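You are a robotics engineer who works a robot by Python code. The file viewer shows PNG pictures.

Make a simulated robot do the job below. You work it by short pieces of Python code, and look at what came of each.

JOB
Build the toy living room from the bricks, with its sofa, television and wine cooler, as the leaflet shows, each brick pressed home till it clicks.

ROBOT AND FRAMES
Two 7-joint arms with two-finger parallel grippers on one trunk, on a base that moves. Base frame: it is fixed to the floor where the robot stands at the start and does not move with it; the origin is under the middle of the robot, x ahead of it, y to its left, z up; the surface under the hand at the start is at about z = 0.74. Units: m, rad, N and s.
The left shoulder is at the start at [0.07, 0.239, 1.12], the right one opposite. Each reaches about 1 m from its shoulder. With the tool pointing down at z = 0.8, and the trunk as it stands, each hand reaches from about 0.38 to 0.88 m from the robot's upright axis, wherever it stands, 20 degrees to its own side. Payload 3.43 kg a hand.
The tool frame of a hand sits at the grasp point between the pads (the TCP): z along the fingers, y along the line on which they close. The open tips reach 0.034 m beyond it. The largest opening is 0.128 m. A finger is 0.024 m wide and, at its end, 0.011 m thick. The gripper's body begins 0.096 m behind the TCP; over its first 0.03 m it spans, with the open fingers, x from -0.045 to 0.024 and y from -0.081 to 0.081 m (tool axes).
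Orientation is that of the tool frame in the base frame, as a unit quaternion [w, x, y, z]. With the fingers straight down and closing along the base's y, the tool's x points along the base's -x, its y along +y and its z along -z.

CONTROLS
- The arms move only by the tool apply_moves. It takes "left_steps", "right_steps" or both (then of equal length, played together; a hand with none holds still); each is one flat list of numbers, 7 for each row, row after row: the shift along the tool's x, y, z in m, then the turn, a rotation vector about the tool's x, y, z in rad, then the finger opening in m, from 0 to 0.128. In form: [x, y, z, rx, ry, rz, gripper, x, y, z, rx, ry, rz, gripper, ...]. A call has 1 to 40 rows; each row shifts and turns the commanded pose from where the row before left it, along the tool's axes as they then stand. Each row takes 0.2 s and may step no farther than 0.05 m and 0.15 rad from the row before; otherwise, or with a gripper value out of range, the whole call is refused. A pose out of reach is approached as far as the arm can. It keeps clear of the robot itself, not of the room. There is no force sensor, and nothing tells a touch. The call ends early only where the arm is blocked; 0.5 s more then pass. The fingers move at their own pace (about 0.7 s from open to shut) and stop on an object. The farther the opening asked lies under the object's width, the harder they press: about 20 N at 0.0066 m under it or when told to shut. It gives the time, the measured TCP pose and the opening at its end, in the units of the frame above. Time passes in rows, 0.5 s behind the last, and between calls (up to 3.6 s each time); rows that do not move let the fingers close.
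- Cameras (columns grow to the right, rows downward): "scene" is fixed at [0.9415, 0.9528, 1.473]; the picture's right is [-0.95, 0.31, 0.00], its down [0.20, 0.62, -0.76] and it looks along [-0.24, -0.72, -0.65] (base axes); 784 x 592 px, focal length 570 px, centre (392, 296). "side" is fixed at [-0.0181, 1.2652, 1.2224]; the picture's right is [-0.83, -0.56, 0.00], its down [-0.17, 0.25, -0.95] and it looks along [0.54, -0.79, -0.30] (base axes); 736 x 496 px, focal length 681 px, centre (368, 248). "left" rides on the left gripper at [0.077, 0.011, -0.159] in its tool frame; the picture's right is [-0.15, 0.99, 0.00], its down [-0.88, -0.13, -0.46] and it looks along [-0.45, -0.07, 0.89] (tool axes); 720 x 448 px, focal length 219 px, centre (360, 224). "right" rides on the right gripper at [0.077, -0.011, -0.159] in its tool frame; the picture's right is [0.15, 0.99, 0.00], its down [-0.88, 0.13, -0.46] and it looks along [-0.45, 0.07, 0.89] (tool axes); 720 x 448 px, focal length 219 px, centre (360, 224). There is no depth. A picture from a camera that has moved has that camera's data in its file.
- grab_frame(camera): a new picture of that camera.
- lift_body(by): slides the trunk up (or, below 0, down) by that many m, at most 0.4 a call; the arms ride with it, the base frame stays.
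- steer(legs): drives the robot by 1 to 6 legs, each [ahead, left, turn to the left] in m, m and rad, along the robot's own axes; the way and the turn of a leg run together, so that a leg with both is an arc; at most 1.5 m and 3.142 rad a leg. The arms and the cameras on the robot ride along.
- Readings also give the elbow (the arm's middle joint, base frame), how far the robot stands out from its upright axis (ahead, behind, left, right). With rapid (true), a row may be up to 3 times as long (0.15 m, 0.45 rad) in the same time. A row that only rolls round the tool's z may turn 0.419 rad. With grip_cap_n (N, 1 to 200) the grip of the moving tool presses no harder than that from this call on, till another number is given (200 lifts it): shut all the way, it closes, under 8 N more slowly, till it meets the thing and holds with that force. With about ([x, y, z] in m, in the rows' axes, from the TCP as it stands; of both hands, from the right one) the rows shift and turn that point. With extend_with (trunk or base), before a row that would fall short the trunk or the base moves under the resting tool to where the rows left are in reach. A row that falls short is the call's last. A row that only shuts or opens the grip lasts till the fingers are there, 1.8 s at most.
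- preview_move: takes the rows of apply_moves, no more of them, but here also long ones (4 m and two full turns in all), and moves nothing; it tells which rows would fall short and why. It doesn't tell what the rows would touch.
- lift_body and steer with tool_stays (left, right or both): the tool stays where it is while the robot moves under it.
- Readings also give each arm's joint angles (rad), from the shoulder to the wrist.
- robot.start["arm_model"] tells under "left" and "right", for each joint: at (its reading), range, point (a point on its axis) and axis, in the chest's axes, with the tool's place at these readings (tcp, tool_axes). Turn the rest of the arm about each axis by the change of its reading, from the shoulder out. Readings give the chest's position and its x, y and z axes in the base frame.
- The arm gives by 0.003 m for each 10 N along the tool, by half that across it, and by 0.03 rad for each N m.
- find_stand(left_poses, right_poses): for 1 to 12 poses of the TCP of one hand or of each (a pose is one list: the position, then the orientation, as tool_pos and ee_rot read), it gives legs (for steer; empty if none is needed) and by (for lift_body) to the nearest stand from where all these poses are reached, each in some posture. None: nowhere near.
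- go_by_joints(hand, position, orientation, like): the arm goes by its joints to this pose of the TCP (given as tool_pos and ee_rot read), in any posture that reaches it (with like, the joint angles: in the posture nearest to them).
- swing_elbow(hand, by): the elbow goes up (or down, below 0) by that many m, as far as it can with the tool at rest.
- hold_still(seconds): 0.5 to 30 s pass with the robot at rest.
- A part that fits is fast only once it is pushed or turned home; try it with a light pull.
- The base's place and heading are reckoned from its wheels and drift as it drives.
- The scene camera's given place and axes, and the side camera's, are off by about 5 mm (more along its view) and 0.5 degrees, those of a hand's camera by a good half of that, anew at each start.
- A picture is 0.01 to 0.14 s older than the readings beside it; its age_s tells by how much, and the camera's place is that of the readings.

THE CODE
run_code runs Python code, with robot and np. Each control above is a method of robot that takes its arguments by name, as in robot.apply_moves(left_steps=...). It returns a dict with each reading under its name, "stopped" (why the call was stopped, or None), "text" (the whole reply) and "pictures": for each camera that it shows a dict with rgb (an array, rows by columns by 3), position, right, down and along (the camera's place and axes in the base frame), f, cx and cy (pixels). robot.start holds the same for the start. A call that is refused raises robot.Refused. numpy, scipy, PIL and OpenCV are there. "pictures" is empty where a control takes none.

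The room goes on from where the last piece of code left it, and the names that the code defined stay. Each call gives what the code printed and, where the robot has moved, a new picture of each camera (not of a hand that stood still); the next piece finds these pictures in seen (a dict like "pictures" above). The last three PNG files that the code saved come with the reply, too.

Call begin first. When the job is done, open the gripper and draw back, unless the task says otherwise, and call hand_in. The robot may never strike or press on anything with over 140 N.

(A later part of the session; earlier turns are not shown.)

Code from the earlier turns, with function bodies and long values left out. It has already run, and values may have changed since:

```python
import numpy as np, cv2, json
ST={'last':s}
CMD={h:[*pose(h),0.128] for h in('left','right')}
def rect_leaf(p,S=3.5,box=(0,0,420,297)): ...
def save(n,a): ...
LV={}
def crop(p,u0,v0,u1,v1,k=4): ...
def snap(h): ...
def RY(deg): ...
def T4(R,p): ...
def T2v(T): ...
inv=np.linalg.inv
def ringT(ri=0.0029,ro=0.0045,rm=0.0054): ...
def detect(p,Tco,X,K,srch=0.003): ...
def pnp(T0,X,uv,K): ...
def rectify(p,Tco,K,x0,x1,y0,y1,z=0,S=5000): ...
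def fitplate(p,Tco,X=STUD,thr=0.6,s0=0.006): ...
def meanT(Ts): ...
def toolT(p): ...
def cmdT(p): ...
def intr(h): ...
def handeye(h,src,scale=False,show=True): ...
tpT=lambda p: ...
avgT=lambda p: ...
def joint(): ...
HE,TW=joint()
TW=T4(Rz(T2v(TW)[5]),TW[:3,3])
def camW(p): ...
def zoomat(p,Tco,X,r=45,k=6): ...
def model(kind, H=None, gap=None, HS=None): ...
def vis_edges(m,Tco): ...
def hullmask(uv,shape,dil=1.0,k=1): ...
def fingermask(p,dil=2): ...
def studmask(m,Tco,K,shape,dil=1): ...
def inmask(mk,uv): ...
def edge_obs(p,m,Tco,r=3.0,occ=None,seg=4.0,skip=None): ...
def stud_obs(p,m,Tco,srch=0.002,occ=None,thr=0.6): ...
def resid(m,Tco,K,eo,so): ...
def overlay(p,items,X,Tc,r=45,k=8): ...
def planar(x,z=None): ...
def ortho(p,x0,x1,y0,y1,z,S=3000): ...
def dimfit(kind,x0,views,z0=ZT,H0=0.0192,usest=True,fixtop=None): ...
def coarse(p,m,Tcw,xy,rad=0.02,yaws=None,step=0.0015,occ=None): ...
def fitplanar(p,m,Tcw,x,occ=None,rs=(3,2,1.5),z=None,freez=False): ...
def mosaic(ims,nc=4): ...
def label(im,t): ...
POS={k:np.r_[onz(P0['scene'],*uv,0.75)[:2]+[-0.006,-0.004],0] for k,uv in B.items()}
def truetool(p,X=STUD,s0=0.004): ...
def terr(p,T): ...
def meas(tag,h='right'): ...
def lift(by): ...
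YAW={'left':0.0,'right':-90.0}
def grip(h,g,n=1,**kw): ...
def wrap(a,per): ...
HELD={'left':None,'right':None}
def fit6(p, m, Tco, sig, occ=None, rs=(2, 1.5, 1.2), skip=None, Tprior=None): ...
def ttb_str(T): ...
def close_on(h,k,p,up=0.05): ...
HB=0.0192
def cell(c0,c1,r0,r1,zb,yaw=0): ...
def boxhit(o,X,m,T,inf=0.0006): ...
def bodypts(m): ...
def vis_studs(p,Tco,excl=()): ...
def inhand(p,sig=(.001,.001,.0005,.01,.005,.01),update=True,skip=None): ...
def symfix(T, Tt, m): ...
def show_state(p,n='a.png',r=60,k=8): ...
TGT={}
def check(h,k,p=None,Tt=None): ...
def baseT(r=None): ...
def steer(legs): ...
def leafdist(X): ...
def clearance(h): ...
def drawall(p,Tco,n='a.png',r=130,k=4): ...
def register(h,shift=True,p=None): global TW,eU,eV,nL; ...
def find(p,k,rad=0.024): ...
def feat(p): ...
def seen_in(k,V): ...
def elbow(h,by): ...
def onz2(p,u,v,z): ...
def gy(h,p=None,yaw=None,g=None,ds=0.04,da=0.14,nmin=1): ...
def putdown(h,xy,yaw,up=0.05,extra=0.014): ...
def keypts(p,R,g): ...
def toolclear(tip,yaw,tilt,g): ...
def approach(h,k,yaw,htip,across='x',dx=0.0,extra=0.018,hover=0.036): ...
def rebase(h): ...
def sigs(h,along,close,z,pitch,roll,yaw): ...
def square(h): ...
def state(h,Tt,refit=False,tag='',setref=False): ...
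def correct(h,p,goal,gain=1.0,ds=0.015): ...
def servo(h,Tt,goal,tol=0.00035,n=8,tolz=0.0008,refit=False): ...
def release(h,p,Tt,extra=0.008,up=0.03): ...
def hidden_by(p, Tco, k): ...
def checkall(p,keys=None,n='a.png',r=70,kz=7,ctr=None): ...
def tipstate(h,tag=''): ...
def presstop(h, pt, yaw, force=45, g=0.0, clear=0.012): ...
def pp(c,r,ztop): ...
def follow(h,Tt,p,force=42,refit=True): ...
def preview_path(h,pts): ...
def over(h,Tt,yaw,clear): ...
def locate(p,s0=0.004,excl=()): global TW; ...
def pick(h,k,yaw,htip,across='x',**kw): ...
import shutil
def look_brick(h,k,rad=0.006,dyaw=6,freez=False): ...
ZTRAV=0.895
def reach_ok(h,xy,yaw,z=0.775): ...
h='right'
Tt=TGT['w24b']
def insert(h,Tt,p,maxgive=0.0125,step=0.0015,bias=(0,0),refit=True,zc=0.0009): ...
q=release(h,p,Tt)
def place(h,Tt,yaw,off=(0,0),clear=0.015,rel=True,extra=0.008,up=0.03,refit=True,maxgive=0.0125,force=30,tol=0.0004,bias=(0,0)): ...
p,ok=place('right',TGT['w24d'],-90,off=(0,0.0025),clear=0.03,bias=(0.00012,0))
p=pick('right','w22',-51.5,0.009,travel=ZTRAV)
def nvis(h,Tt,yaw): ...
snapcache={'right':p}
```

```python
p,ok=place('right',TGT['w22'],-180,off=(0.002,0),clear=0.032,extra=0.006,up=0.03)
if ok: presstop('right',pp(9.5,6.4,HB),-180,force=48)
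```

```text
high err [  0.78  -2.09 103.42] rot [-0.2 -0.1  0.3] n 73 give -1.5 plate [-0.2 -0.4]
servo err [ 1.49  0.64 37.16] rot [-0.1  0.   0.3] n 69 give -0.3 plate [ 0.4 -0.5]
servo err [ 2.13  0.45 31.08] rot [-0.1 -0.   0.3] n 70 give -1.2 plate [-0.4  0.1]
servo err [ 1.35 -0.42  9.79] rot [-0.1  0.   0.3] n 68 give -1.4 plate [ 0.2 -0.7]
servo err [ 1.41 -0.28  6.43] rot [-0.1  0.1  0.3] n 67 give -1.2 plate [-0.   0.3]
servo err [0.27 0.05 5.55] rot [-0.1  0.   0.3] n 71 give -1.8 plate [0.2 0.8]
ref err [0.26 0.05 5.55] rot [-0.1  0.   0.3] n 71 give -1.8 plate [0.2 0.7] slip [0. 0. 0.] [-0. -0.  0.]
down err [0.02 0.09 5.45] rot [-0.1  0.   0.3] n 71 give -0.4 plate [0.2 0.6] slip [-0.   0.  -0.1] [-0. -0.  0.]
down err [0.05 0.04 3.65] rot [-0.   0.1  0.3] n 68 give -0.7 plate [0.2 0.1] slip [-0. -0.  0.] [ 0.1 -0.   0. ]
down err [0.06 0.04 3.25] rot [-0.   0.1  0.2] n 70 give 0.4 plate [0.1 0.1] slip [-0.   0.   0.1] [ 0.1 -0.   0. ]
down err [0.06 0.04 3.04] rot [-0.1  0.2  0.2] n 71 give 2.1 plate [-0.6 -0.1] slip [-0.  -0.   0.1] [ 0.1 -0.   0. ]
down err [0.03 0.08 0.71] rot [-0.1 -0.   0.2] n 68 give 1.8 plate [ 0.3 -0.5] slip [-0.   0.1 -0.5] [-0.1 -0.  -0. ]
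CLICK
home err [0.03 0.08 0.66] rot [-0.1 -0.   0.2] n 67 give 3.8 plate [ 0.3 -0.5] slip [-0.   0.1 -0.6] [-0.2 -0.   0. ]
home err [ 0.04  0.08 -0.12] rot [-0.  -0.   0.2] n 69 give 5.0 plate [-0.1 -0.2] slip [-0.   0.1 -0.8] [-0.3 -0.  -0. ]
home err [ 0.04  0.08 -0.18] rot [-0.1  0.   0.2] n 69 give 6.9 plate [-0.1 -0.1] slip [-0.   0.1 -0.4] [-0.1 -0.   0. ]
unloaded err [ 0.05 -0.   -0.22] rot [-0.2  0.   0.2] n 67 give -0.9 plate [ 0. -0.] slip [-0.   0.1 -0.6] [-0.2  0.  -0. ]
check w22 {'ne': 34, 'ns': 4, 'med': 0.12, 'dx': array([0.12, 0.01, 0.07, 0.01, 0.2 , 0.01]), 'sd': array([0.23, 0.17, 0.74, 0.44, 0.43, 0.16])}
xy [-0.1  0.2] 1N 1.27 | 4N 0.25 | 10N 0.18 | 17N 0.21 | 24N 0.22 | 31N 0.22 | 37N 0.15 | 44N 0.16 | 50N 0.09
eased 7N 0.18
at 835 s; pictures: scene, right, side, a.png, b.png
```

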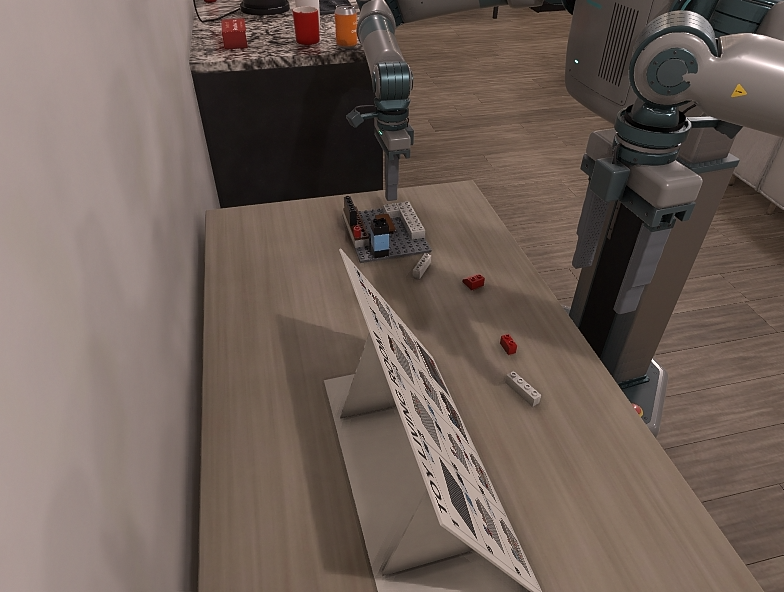

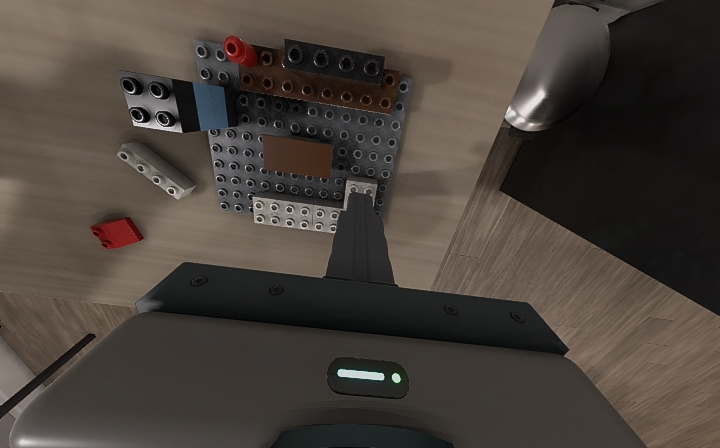

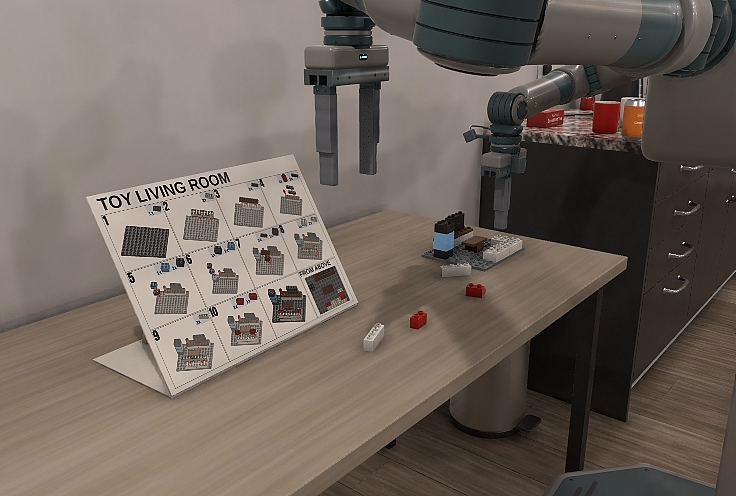

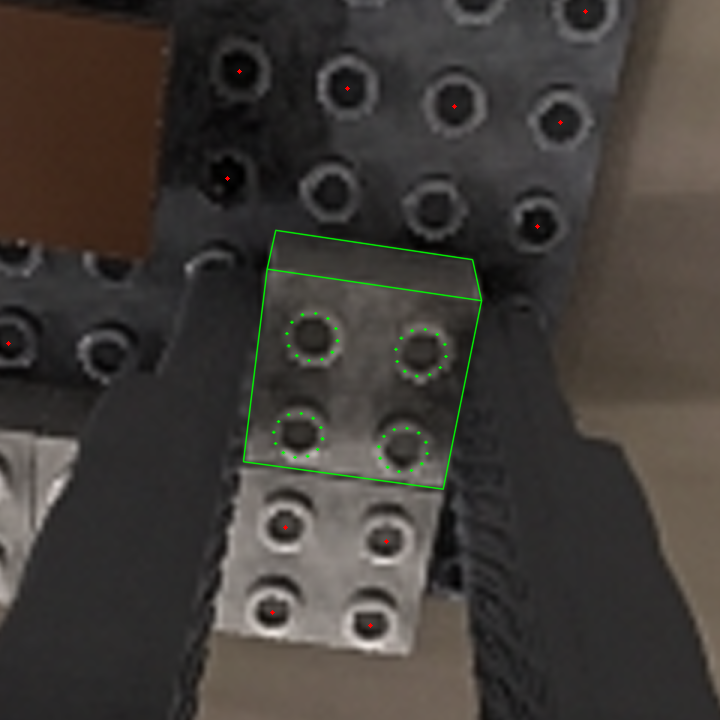

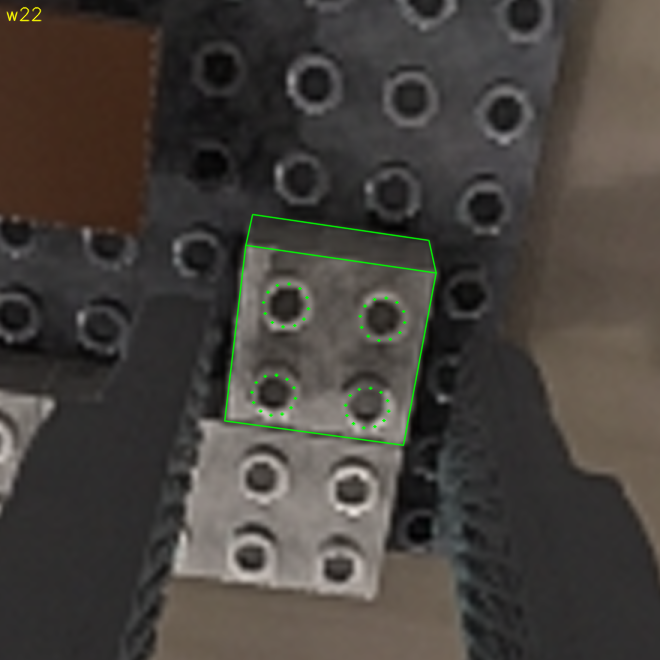

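```python
p=pick('right','w14a',-132,0.009,travel=ZTRAV); shutil.copy('a.png','c.png')
TGT['w14a']=cell(7,10,9,9,HB)
p,ok=place('right',TGT['w14a'],-90,bias=(0.00015,0),force=28)
if ok: presstop('right',pp(8.5,9,2*HB),-90,force=48)
```

```text
w14a it 0 d [1.3 1.4 3.2] dyaw -0.33 {'ne': 38, 'ns': 4, 'med': 0.11, 'zfix': None}
w14a it 1 d [ -0.3  -0.3 -26. ] dyaw -0.06 {'ne': 36, 'ns': 4, 'med': 0.07, 'zfix': None}
w14a it 2 d [ 0.6 -0.1 -2.5] dyaw 0.16 {'ne': 43, 'ns': 4, 'med': 0.1, 'zfix': None}
w14a it 3 d [ 0.3  0.3 -0. ] dyaw 0.15 {'ne': 43, 'ns': 4, 'med': 0.09, 'zfix': None}
before pos [ 0.42  0.04 43.  ] yaw -90.15 tilt(x,y) [-0.11 -0.  ]
grip 0.0146
{'ne': 21, 'ns': 3, 'med': 0.12, 'dx': array([ 0.05,  0.15,  0.04, -0.01, -0.01,  0.01]), 'sd': array([0.09, 0.15, 0.27, 0.22, 0.11, 0.1 ])} pos [ 0.28 -0.25 42.96] yaw -90.01 tilt(x,y) [-0.12  0.01]
high err [-0.42 -2.49 84.77] rot [0.2 0.2 0. ] n 75 give -1.7 plate [-0.2  0.8]
servo err [ 0.86  1.01 17.69] rot [-0.1 -0.1  0. ] n 66 give -3.0 plate [-0.2  0.7]
servo err [ 0.68 -0.18  6.29] rot [-0.1 -0.1  0.1] n 66 give -2.9 plate [-0.  -0.5]
servo err [0.49 0.01 6.12] rot [-0.1 -0.1  0. ] n 66 give -3.0 plate [ 0.1 -0.5]
ref err [0.49 0.01 6.11] rot [-0.1 -0.1  0. ] n 66 give -3.0 plate [ 0.  -0.4] slip [-0.  0.  0.] [ 0.  0. -0.]
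down err [0.54 0.02 6.05] rot [-0.1 -0.1  0.1] n 66 give -1.5 plate [ 0.1 -0.4] slip [-0.   0.1 -0.1] [ 0.  0. -0.]
down err [0.47 0.01 3.7 ] rot [-0.1 -0.1  0. ] n 66 give -2.4 plate [-0.1 -0.4] slip [-0.   0.1 -0.1] [ 0. -0. -0.]
down err [ 0.05 -0.27  3.55] rot [-0.2 -0.1  0. ] n 66 give -1.0 plate [ 0.1 -0.2] slip [-0.   0.1 -0.1] [ 0.  0. -0.]
down err [ 0.04 -0.25  3.25] rot [-0.1 -0.2  0. ] n 65 give 0.2 plate [0.4 0.7] slip [-0.   0.1 -0.1] [ 0.  0. -0.]
down err [ 0.05 -0.27  2.82] rot [-0.2 -0.3  0.1] n 66 give 1.8 plate [ 0.3 -0.1] slip [-0.   0.1 -0.1] [ 0.1  0.  -0. ]
down err [ 0.06 -0.26  2.54] rot [-0.2 -0.3  0.1] n 66 give 3.5 plate [ 0.1 -0.2] slip [-0.   0.1 -0.2] [ 0.1  0.  -0. ]
down err [ 0.09 -0.25 -0.17] rot [-0.2 -0.1  0.1] n 65 give 2.8 plate [-0.1  0.6] slip [-0.1 -0.   0.1] [0.2 0.  0. ]
CLICK
home err [ 0.09 -0.25 -0.12] rot [-0.2 -0.1  0.1] n 65 give 4.8 plate [-0.1  0.5] slip [-0.  0.  0.] [0.2 0.  0. ]
unloaded err [ 0.1  -0.25 -0.03] rot [-0.2 -0.1  0.1] n 65 give -1.9 plate [-0.6 -0. ] slip [-0.  -0.   0.2] [ 0.3  0.  -0. ]
check w14a {'ne': 37, 'ns': 4, 'med': 0.11, 'dx': array([-0.14,  0.1 ,  0.33, -0.15,  0.35,  0.05]), 'sd': array([0.1 , 0.22, 0.59, 0.36, 0.32, 0.13])}
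xy [-0.4 -0.3] 1N 1.21 | 4N -0.01 | 10N -0.06 | 17N -0.06 | 23N -0.11 | 30N -0.11 | 37N -0.13 | 44N -0.06 | 50N -0.19
eased 7N -0.09
at 867 s; pictures: scene, right, side, c.png, a.png, b.png
```

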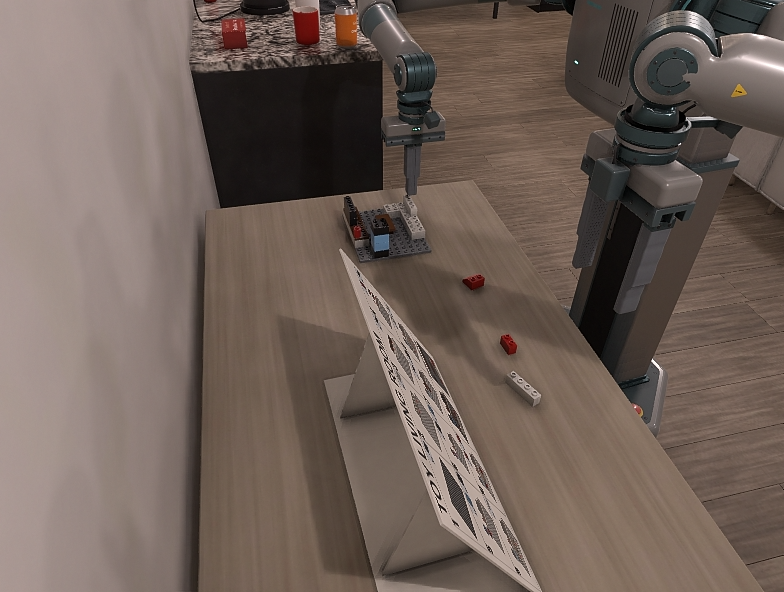

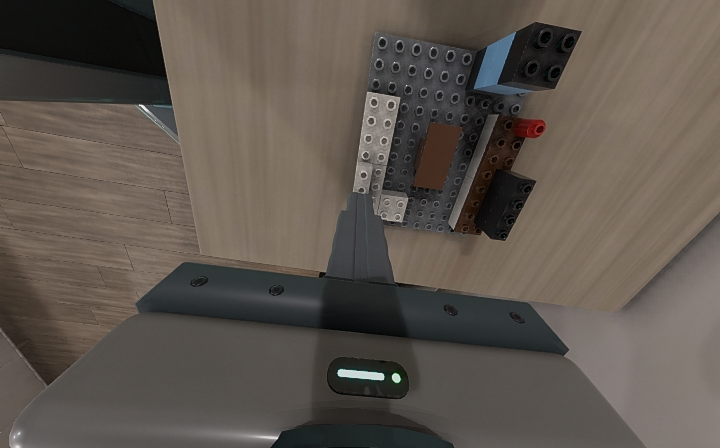

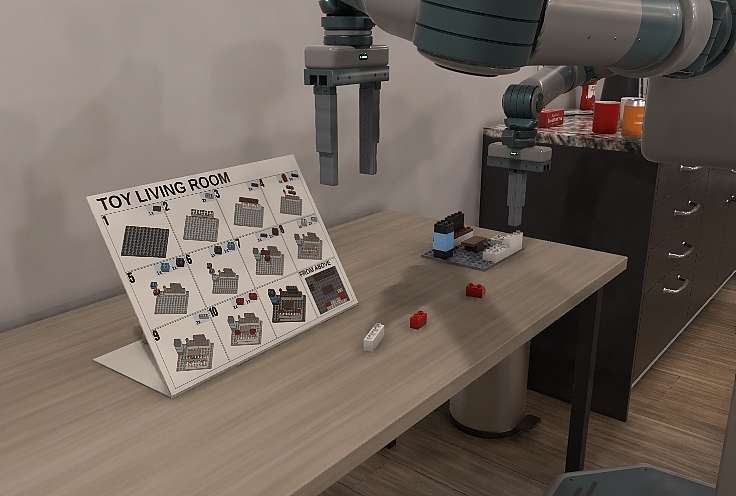

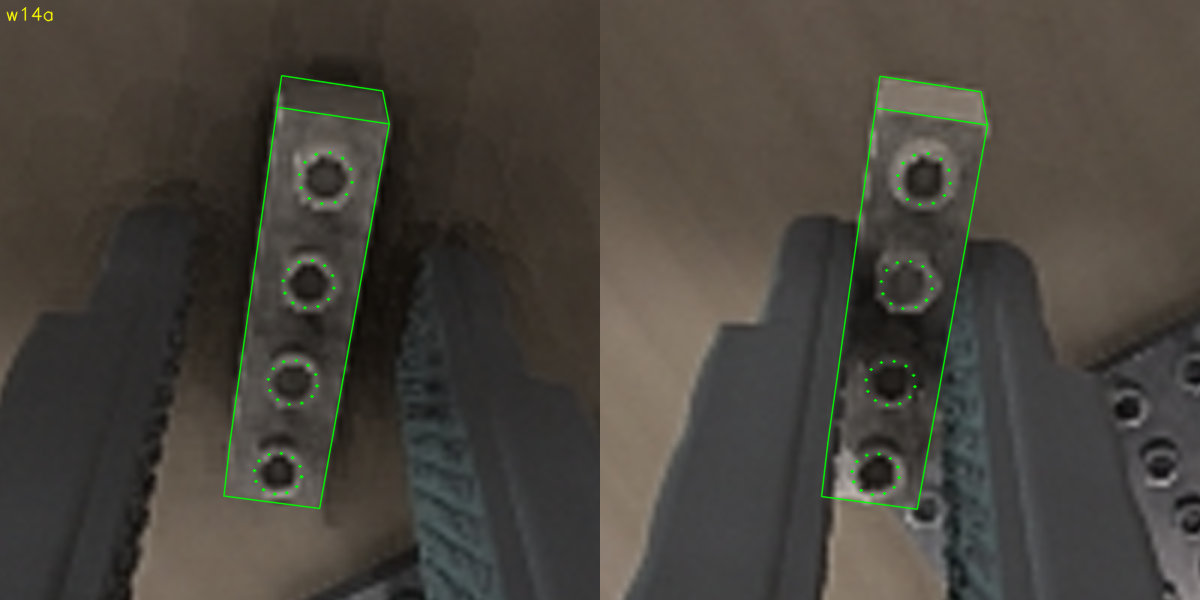

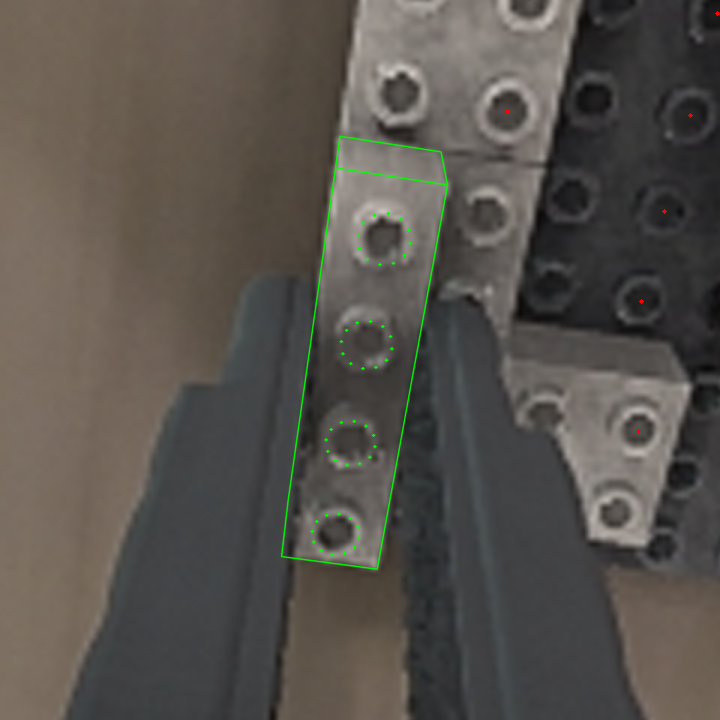

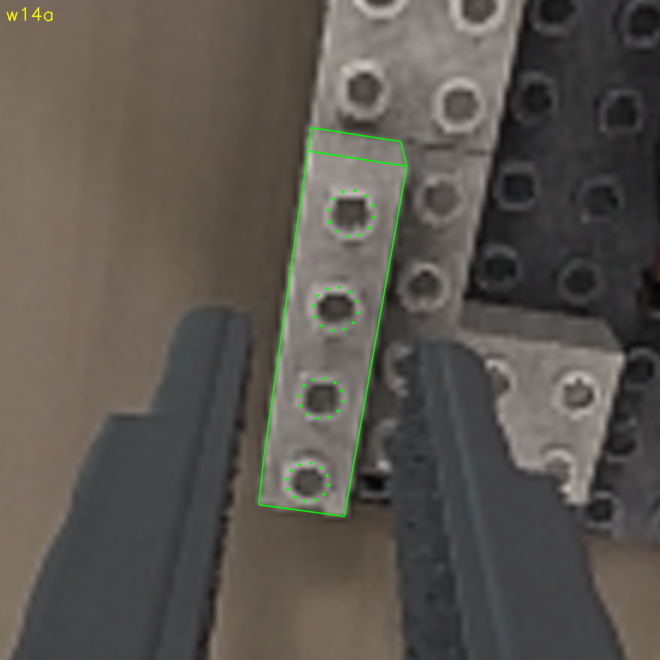

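```python
gy('right',np.r_[CMD['right'][0][:2],0.93]); gy('right',[0.56,-0.42,0.97],-60,0.06)
rebase('left'); gy('left',[0.53,0.45,0.95],-72.7,0.034); clearance('left')
print(toolclear([0.5356,0.436,0.749],-72.7,0,0.034))
assert reach_ok('left',POS['w14b'][:2],-72.7)
p=pick('left','w14b',-72.7,0.009,travel=ZTRAV); clearance('left')
reach_ok('left',(TW@cell(3,6,9,9,HB))[:2,3],-93,0.8)
```

```text
left elbow [0.2961 0.6913 1.2253] clear {'upper': 0.492, 'fore': 0.275, 'hand': 0.206, 'pts': 0.166}
0.08739727229466047
every row is in reach
w14b it 0 d [ 1.3 -3.3 -1.9] dyaw -0.26 {'ne': 38, 'ns': 4, 'med': 0.08, 'zfix': None}
w14b it 1 d [  0.4  -0.4 -25.5] dyaw 0.15 {'ne': 40, 'ns': 4, 'med': 0.05, 'zfix': None}
w14b it 2 d [ 0.3 -0.4 -0.1] dyaw 0.24 {'ne': 44, 'ns': 4, 'med': 0.07, 'zfix': None}
before pos [-0.5   0.2  43.13] yaw 89.76 tilt(x,y) [0.29 0.06]
grip 0.0148
{'ne': 23, 'ns': 3, 'med': 0.19, 'dx': array([-0.17, -0.27,  0.13,  0.03, -0.03,  0.03]), 'sd': array([0.08, 0.16, 0.27, 0.22, 0.11, 0.1 ])} pos [-0.77 -0.42 43.  ] yaw 89.97 tilt(x,y) [ 0.25 -0.03]
left elbow [0.3271 0.6763 1.1862] clear {'upper': 0.445, 'fore': 0.208, 'hand': 0.139, 'pts': 0.108}
every row is in reach
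at 881 s; pictures: scene, right, left, side, a.png
```

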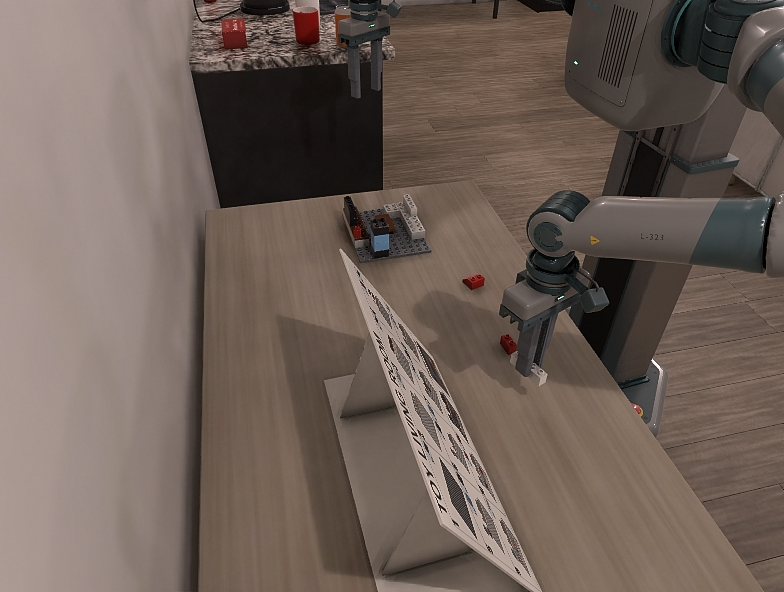

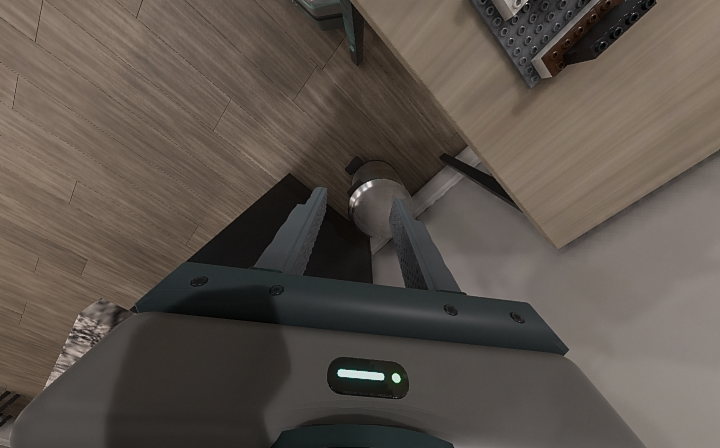

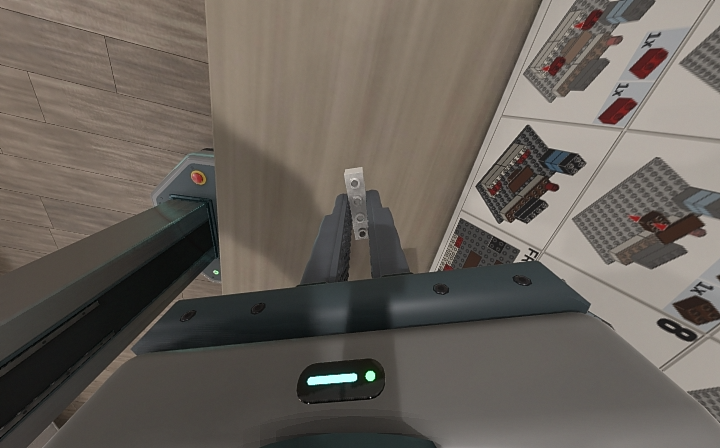

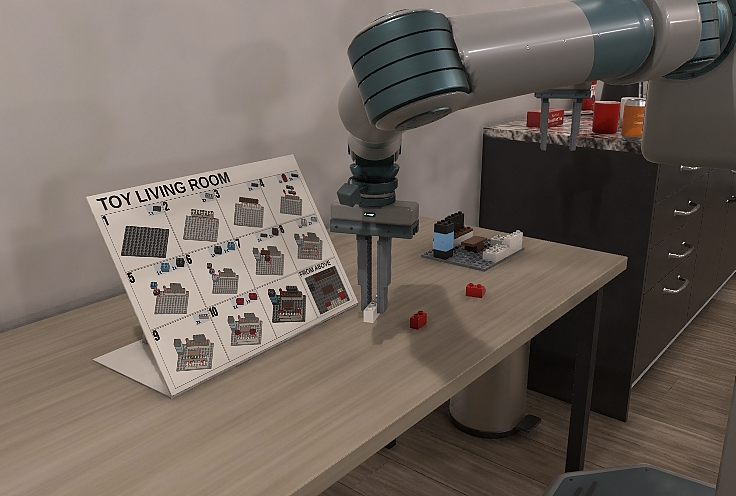

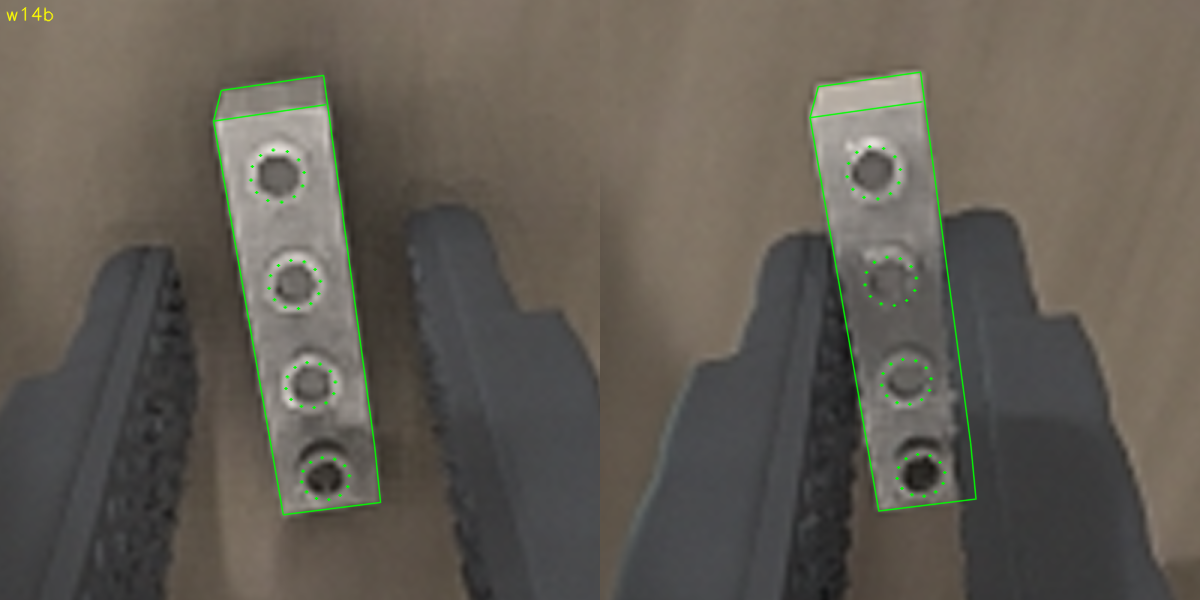

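```python
TGT['w14b']=cell(3,6,9,9,HB)
p,ok=place('left',TGT['w14b'],-90,off=(0,0.0025),clear=0.03,force=28); clearance('left')
if ok: presstop('left',pp(4.5,9,2*HB),-90,force=48)
```

```text
high err [ 1.28  0.43 83.34] rot [ 0.1 -0.1  0.3] n 47 give -3.0 plate [0.2 0.3]
servo err [ 0.54  3.67 34.84] rot [-0.   0.1  0.2] n 49 give -2.2 plate [ 0.2 -0.7]
servo err [ 0.69  2.9  30.61] rot [-0.   0.2  0.2] n 49 give -1.6 plate [ 0.9 -0.6]
servo err [-0.08  2.57 29.54] rot [-0.1  0.1  0.3] n 49 give -2.1 plate [ 0.3 -1. ]
servo err [-0.88  3.05  9.34] rot [ 0.  -0.   0.3] n 45 give -2.7 plate [-0.1  0.1]
servo err [-0.14 -0.38  6.52] rot [-0.   0.1  0.3] n 46 give -2.4 plate [-0.3 -0.3]
servo err [0.85 0.1  6.48] rot [-0.1  0.1  0.3] n 45 give -2.1 plate [0.4 0.1]
servo err [0.12 0.02 6.29] rot [-0.1 -0.   0.3] n 46 give -2.0 plate [-0.  -0.6]
ref err [0.12 0.02 6.3 ] rot [-0.1 -0.   0.3] n 46 give -2.0 plate [-0.  -0.5] slip [0. 0. 0.] [-0.  0. -0.]
down err [0.22 0.55 5.  ] rot [-0.   0.   0.3] n 43 give -1.8 plate [0.5 0.3] slip [-0. -0. -0.] [-0. -0. -0.]
down err [0.45 1.08 3.95] rot [-0.2 -0.1  0.3] n 45 give -1.4 plate [-0.1  0.1] slip [-0. -0. -0.] [ 0.  0. -0.]
down err [0.4  1.23 3.86] rot [-0.2 -0.2  0.3] n 44 give 0.0 plate [-0.1  0.1] slip [-0.  0. -0.] [ 0. -0. -0.]
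down err [0.4  1.22 3.83] rot [-0.2 -0.1  0.3] n 43 give 2.0 plate [-0.1  0. ] slip [0. 0. 0.] [-0.  0.  0.]
off centre, lift and retry
servo err [0.02 1.38 5.48] rot [0.  0.  0.3] n 44 give -2.4 plate [-0.1 -1.1]
servo err [0.   0.61 6.83] rot [-0.   0.2  0.3] n 46 give -1.3 plate [-0.4  0.2]
servo err [0.12 0.53 5.18] rot [-0.   0.   0.2] n 45 give -2.0 plate [-0.4  0.3]
servo err [0.19 0.74 4.44] rot [-0.   0.   0.3] n 43 give -3.3 plate [-0.3  0.2]
servo err [-0.6  -0.39  7.14] rot [-0.   0.1  0.3] n 43 give -2.0 plate [-0.4 -0.2]
servo err [-0.33 -0.14  6.26] rot [-0.   0.   0.2] n 45 give -1.5 plate [-0.7  0.5]
servo err [-0.27  0.02  6.07] rot [-0.   0.   0.3] n 45 give -1.2 plate [-0.6  0.4]
down err [ 0.08 -0.41  3.8 ] rot [-0.   0.1  0.2] n 45 give -2.0 plate [0.2 0.4] slip [-0.  -0.1 -0.2] [-0.1 -0.  -0. ]
down err [ 0.08 -0.38  3.53] rot [-0.1  0.1  0.3] n 45 give -0.8 plate [0.2 0.4] slip [-0.  -0.1 -0.1] [-0.1 -0.  -0. ]
down err [ 0.11 -0.42  3.31] rot [-0.1  0.1  0.3] n 45 give 0.5 plate [0.6 0.5] slip [-0.  -0.1 -0.1] [-0.1 -0.  -0. ]
down err [ 0.13 -0.42  2.83] rot [-0.1  0.2  0.2] n 44 give 1.5 plate [-0.1 -0.1] slip [-0.  -0.1 -0.1] [-0. -0. -0.]
down err [ 0.07 -0.43  0.23] rot [-0.1  0.1  0.2] n 44 give 0.9 plate [ 1.  -0.1] slip [-0.  -0.  -0.1] [ 0.  0. -0.]
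CLICK
home err [ 0.07 -0.44 -0.06] rot [0.  0.2 0.2] n 45 give 2.6 plate [-0.  -0.4] slip [-0.  -0.  -0.1] [ 0.  0. -0.]
home err [ 0.09 -0.44 -0.09] rot [0.  0.2 0.2] n 45 give 4.6 plate [-0.1 -0.3] slip [-0.  0. -0.] [ 0. -0. -0.]
home err [ 0.06 -0.43 -0.06] rot [0.1 0.2 0.2] n 45 give 6.6 plate [-0.  -0.3] slip [-0. -0. -0.] [-0.  0. -0.]
unloaded err [ 0.05 -0.44 -0.17] rot [0.1 0.2 0.2] n 46 give -0.3 plate [-0.  -0.2] slip [-0. -0. -0.] [-0.  0.  0.]
check w14b {'ne': 40, 'ns': 4, 'med': 0.09, 'dx': array([ 0.15, -0.04,  0.14,  0.23, -0.31,  0.12]), 'sd': array([0.1 , 0.24, 0.63, 0.39, 0.31, 0.13])}
left elbow [0.5918 0.2702 1.1251] clear {'upper': 0.182, 'fore': 0.192, 'hand': 0.362, 'pts': 0.321}
xy [-0.1 -0.5] 0N 1.52 | 3N 0.35 | 9N 0.26 | 16N 0.25 | 23N 0.24 | 29N 0.21 | 36N 0.17 | 42N 0.12 | 49N 0.11
eased 7N 0.23
at 917 s; pictures: scene, left, side, a.png, b.png
```

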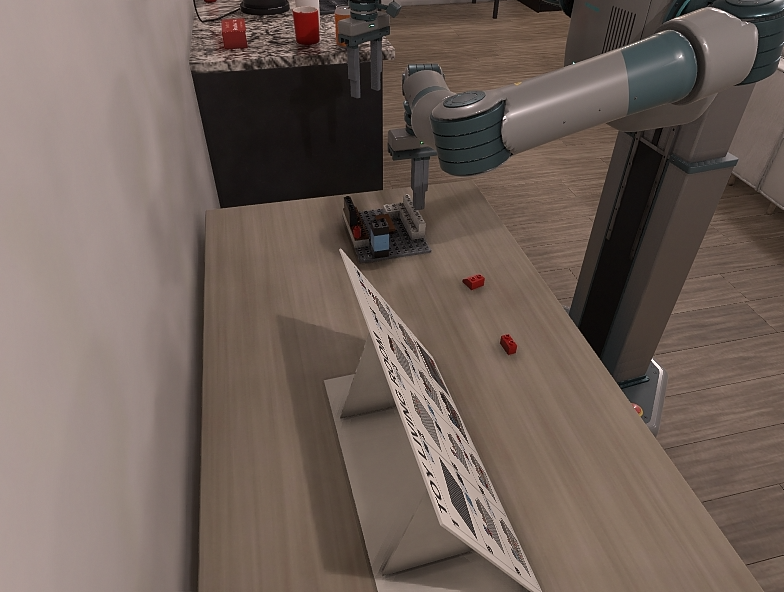

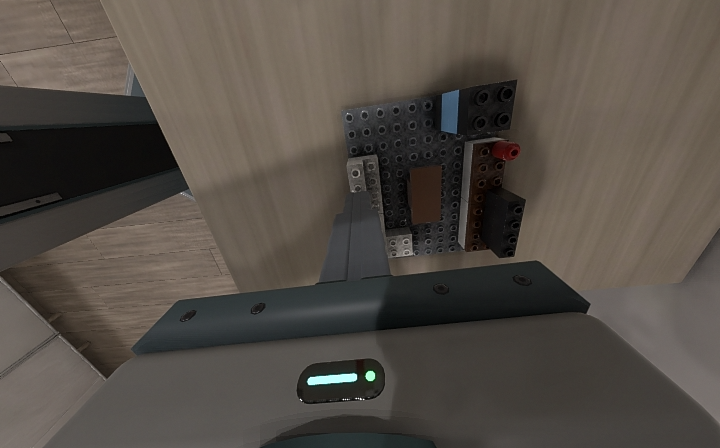

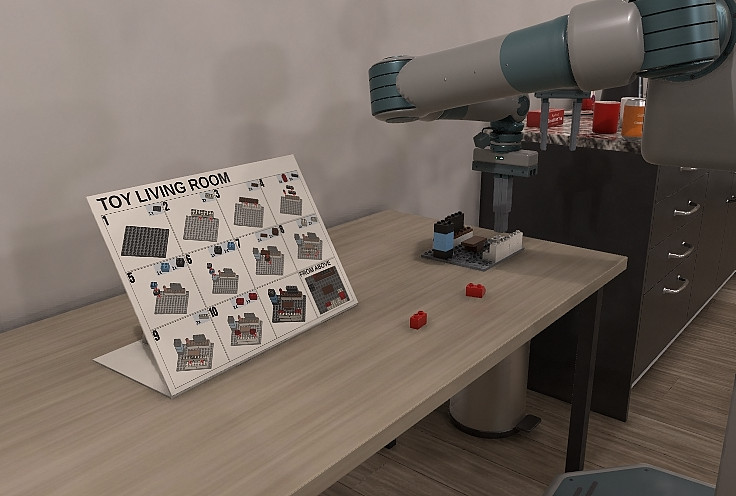

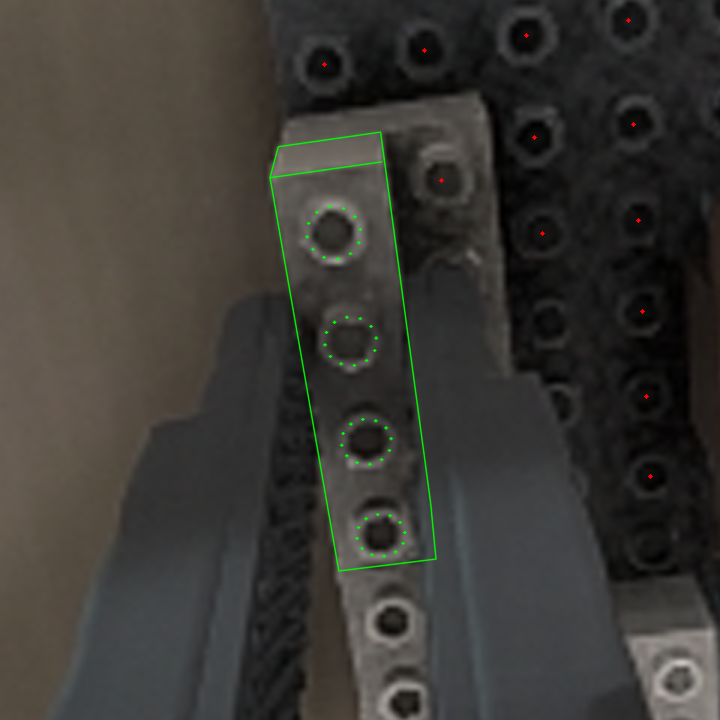

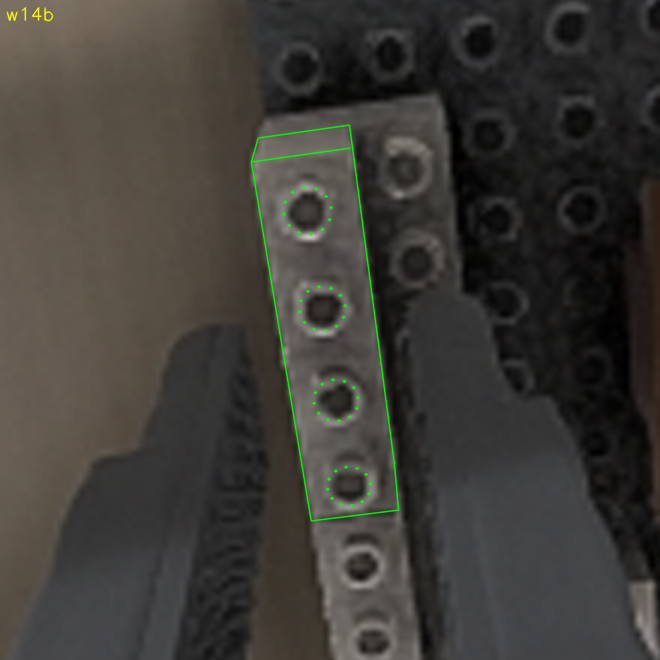

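```python
h='left'
r=gy(h,[CMD[h][0][0],CMD[h][0][1],0.93],g=0.05)
r=gy(h,[0.53,0.10,0.93],yaw=0)
print(CMD[h][0],YAW[h])
```

```text
[0.53 0.1  0.93] 0
at 921 s; pictures: scene, left, side
```

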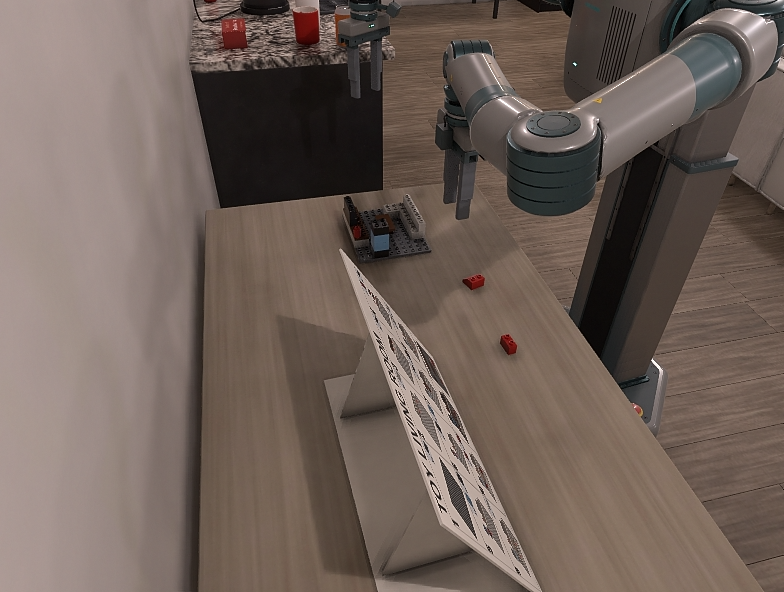

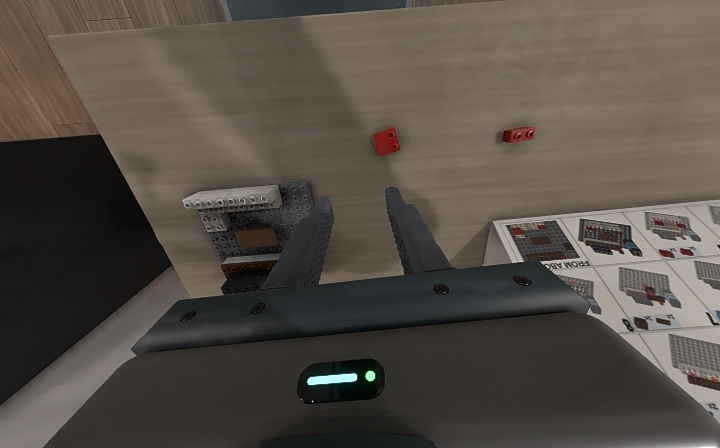

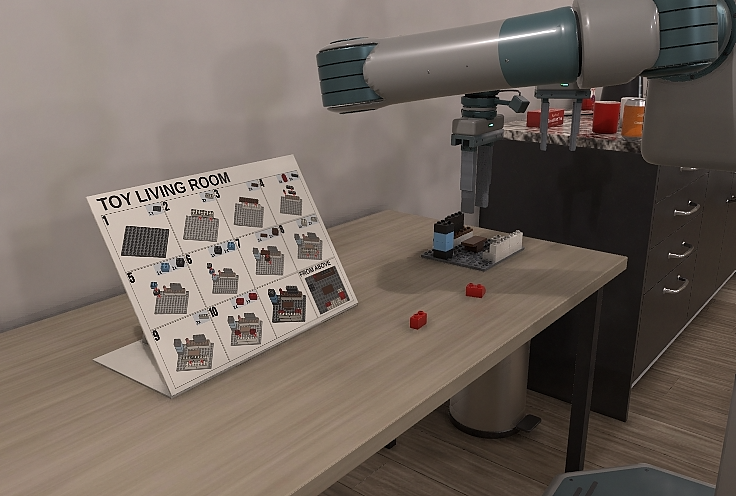

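```python
for k,v in LV.items():
    print(k,type(v), (np.round(v['position'],3) if isinstance(v,dict) else None))
ims=[]
for k,v in LV.items():
    im=rect_leaf(v,S=2.0,box=(100,195,420,297)); ims.append(label(im,k))
save('a.png',np.vstack(ims))
```

```text
a <class 'dict'> [0.526 0.421 0.917]
b <class 'dict'> [0.571 0.418 0.992]
c <class 'dict'> [0.488 0.623 0.847]
d <class 'dict'> [0.535 0.619 0.919]
e <class 'dict'> [0.579 0.619 0.992]
at 921 s; pictures: a.png
```

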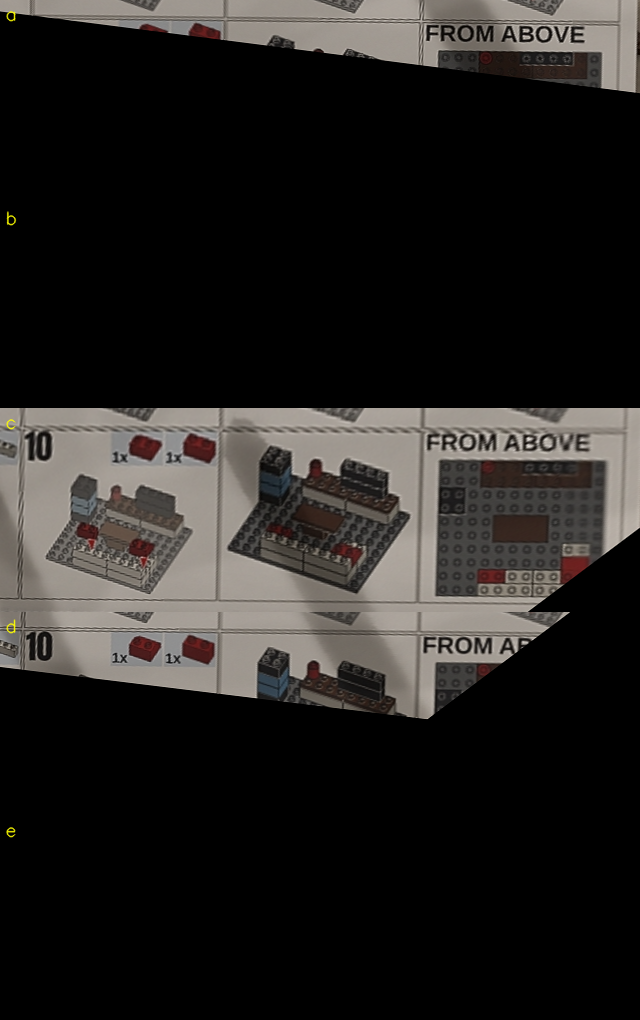

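```python
save('a.png',rect_leaf(LV['c'],S=7,box=(105,205,305,297)))
save('b.png',rect_leaf(LV['c'],S=8,box=(310,205,420,297)))
p=snap('left'); save('c.png',crop(p,490,205,650,300,7))
```

```text
at 921 s; pictures: a.png, b.png, c.png
```

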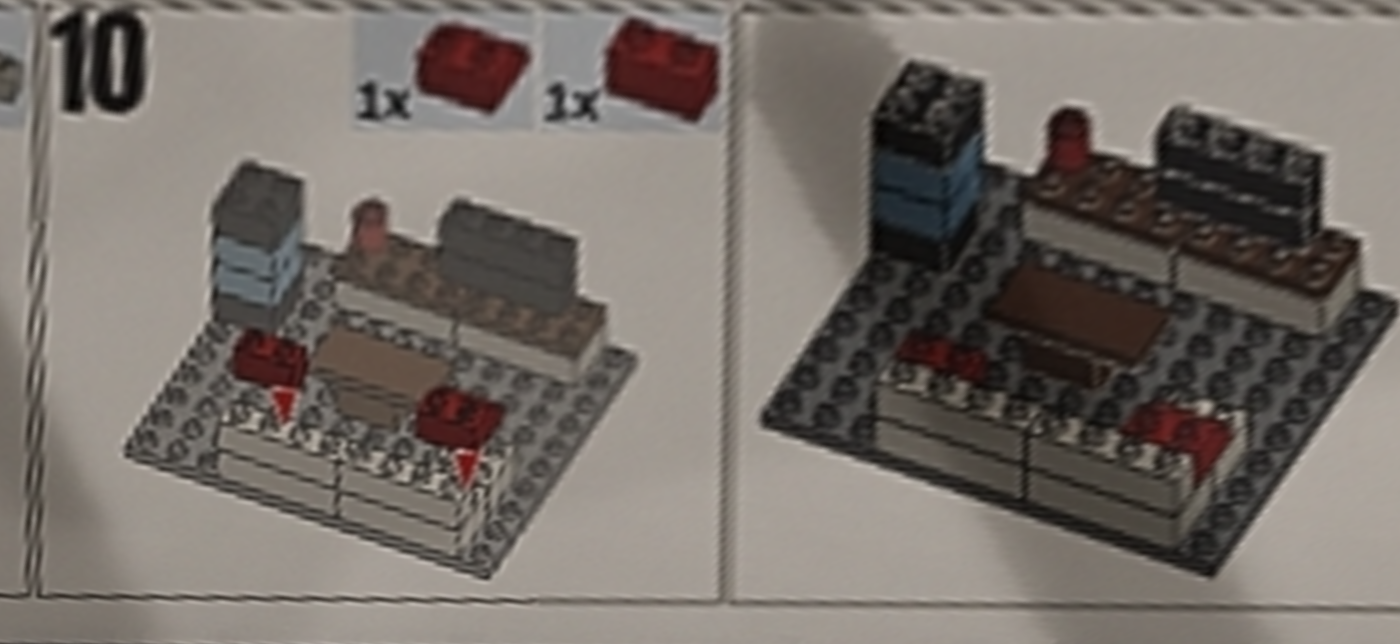

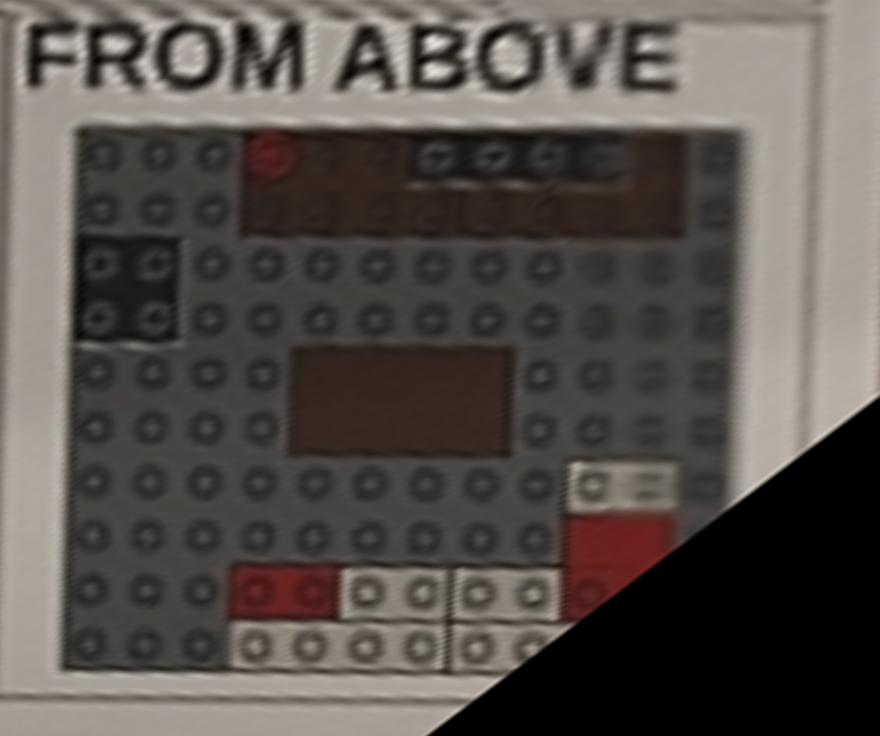

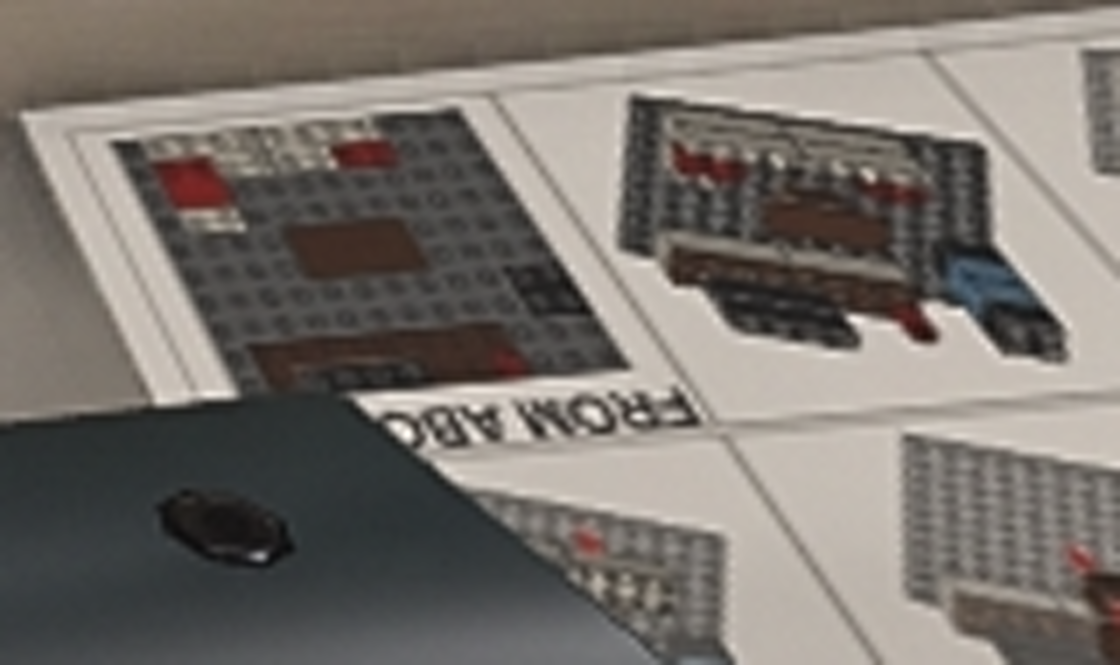

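```python
h='left'
TGT['r12']=cell(3,4,8,8,HB); TGT['slope']=cell(9,10,7,8,HB)
for k in ['r12','slope']: print(k,(TW@TGT[k])[:3,3])
reach_ok(h,POS['r12'][:2],-178,0.775)
reach_ok(h,(TW@TGT['r12'])[:2,3],-183,0.79)
reach_ok(h,(TW@TGT['slope'])[:2,3],-183,0.79)
reach_ok(h,POS['slope'][:2],103.5,0.775)
reach_ok('right',POS['slope'][:2],-256.5,0.775)
reach_ok('right',(TW@TGT['slope'])[:2,3],-183,0.79)
print(ST['last']['text'])
```

```text
r12 [ 0.5607 -0.0436  0.7656]
slope [ 0.5638 -0.1399  0.7656]
every row is in reach
every row is in reach
every row is in reach
left hand would fall short: row 7, 8, 9, 10, 11 (row 7: joint 6, 7 at its end (1 is at the shoulder); short by 0.002 m and 0.052 rad; another posture of the arm reaches the last pose; with extend_with the robot looks for a place from which the rows are in reach)
right hand would fall short: row 10, 11, 12, 13, 14, 15 (row 10: the arm would meet the other arm; short by 0.006 m and 0.035 rad; the last pose is in reach with the trunk moved by 0.15 m; with extend_with the robot looks for a place from which the rows are in reach)
every row is in reach
t: 921.4
left_tool_pos: [0.5308, 0.1032, 0.9275]
left_ee_rot: [-0.001, -0.002, 1.0, 0.003]
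left_gripper_width: 0.0496
left_joint angles: [1.417, 0.449, -1.58, 2.25, 1.414, -1.606, 1.794]
left_elbow: [0.5694, 0.4364, 1.1608]
right_tool_pos: [0.5605, -0.42, 0.9681]
right_ee_rot: [0.0, 0.503, 0.864, 0.0]
right_gripper_width: 0.0605
right_joint angles: [1.665, 1.41, -1.724, 2.129, -1.593, 1.51, -1.36]
right_elbow: [0.2815, -0.6195, 1.2252]
left joints allow a turn about the tool's z of: [4.712, -1.222]
trunk travel left (down, up): [-0.703, 0.237]
robot x, y, heading: [0.1071, 0.0376, 0.005]
stands out: [0.539, 0.299, 0.457, 0.734]
chest position: [0.1098, 0.0353, 1.2218]
chest axes: [[0.9999, 0.0107, -0.0034], [-0.0107, 0.9999, 0.0015], [0.0034, -0.0015, 1.0]]
at 921 s; pictures: scene, side
```

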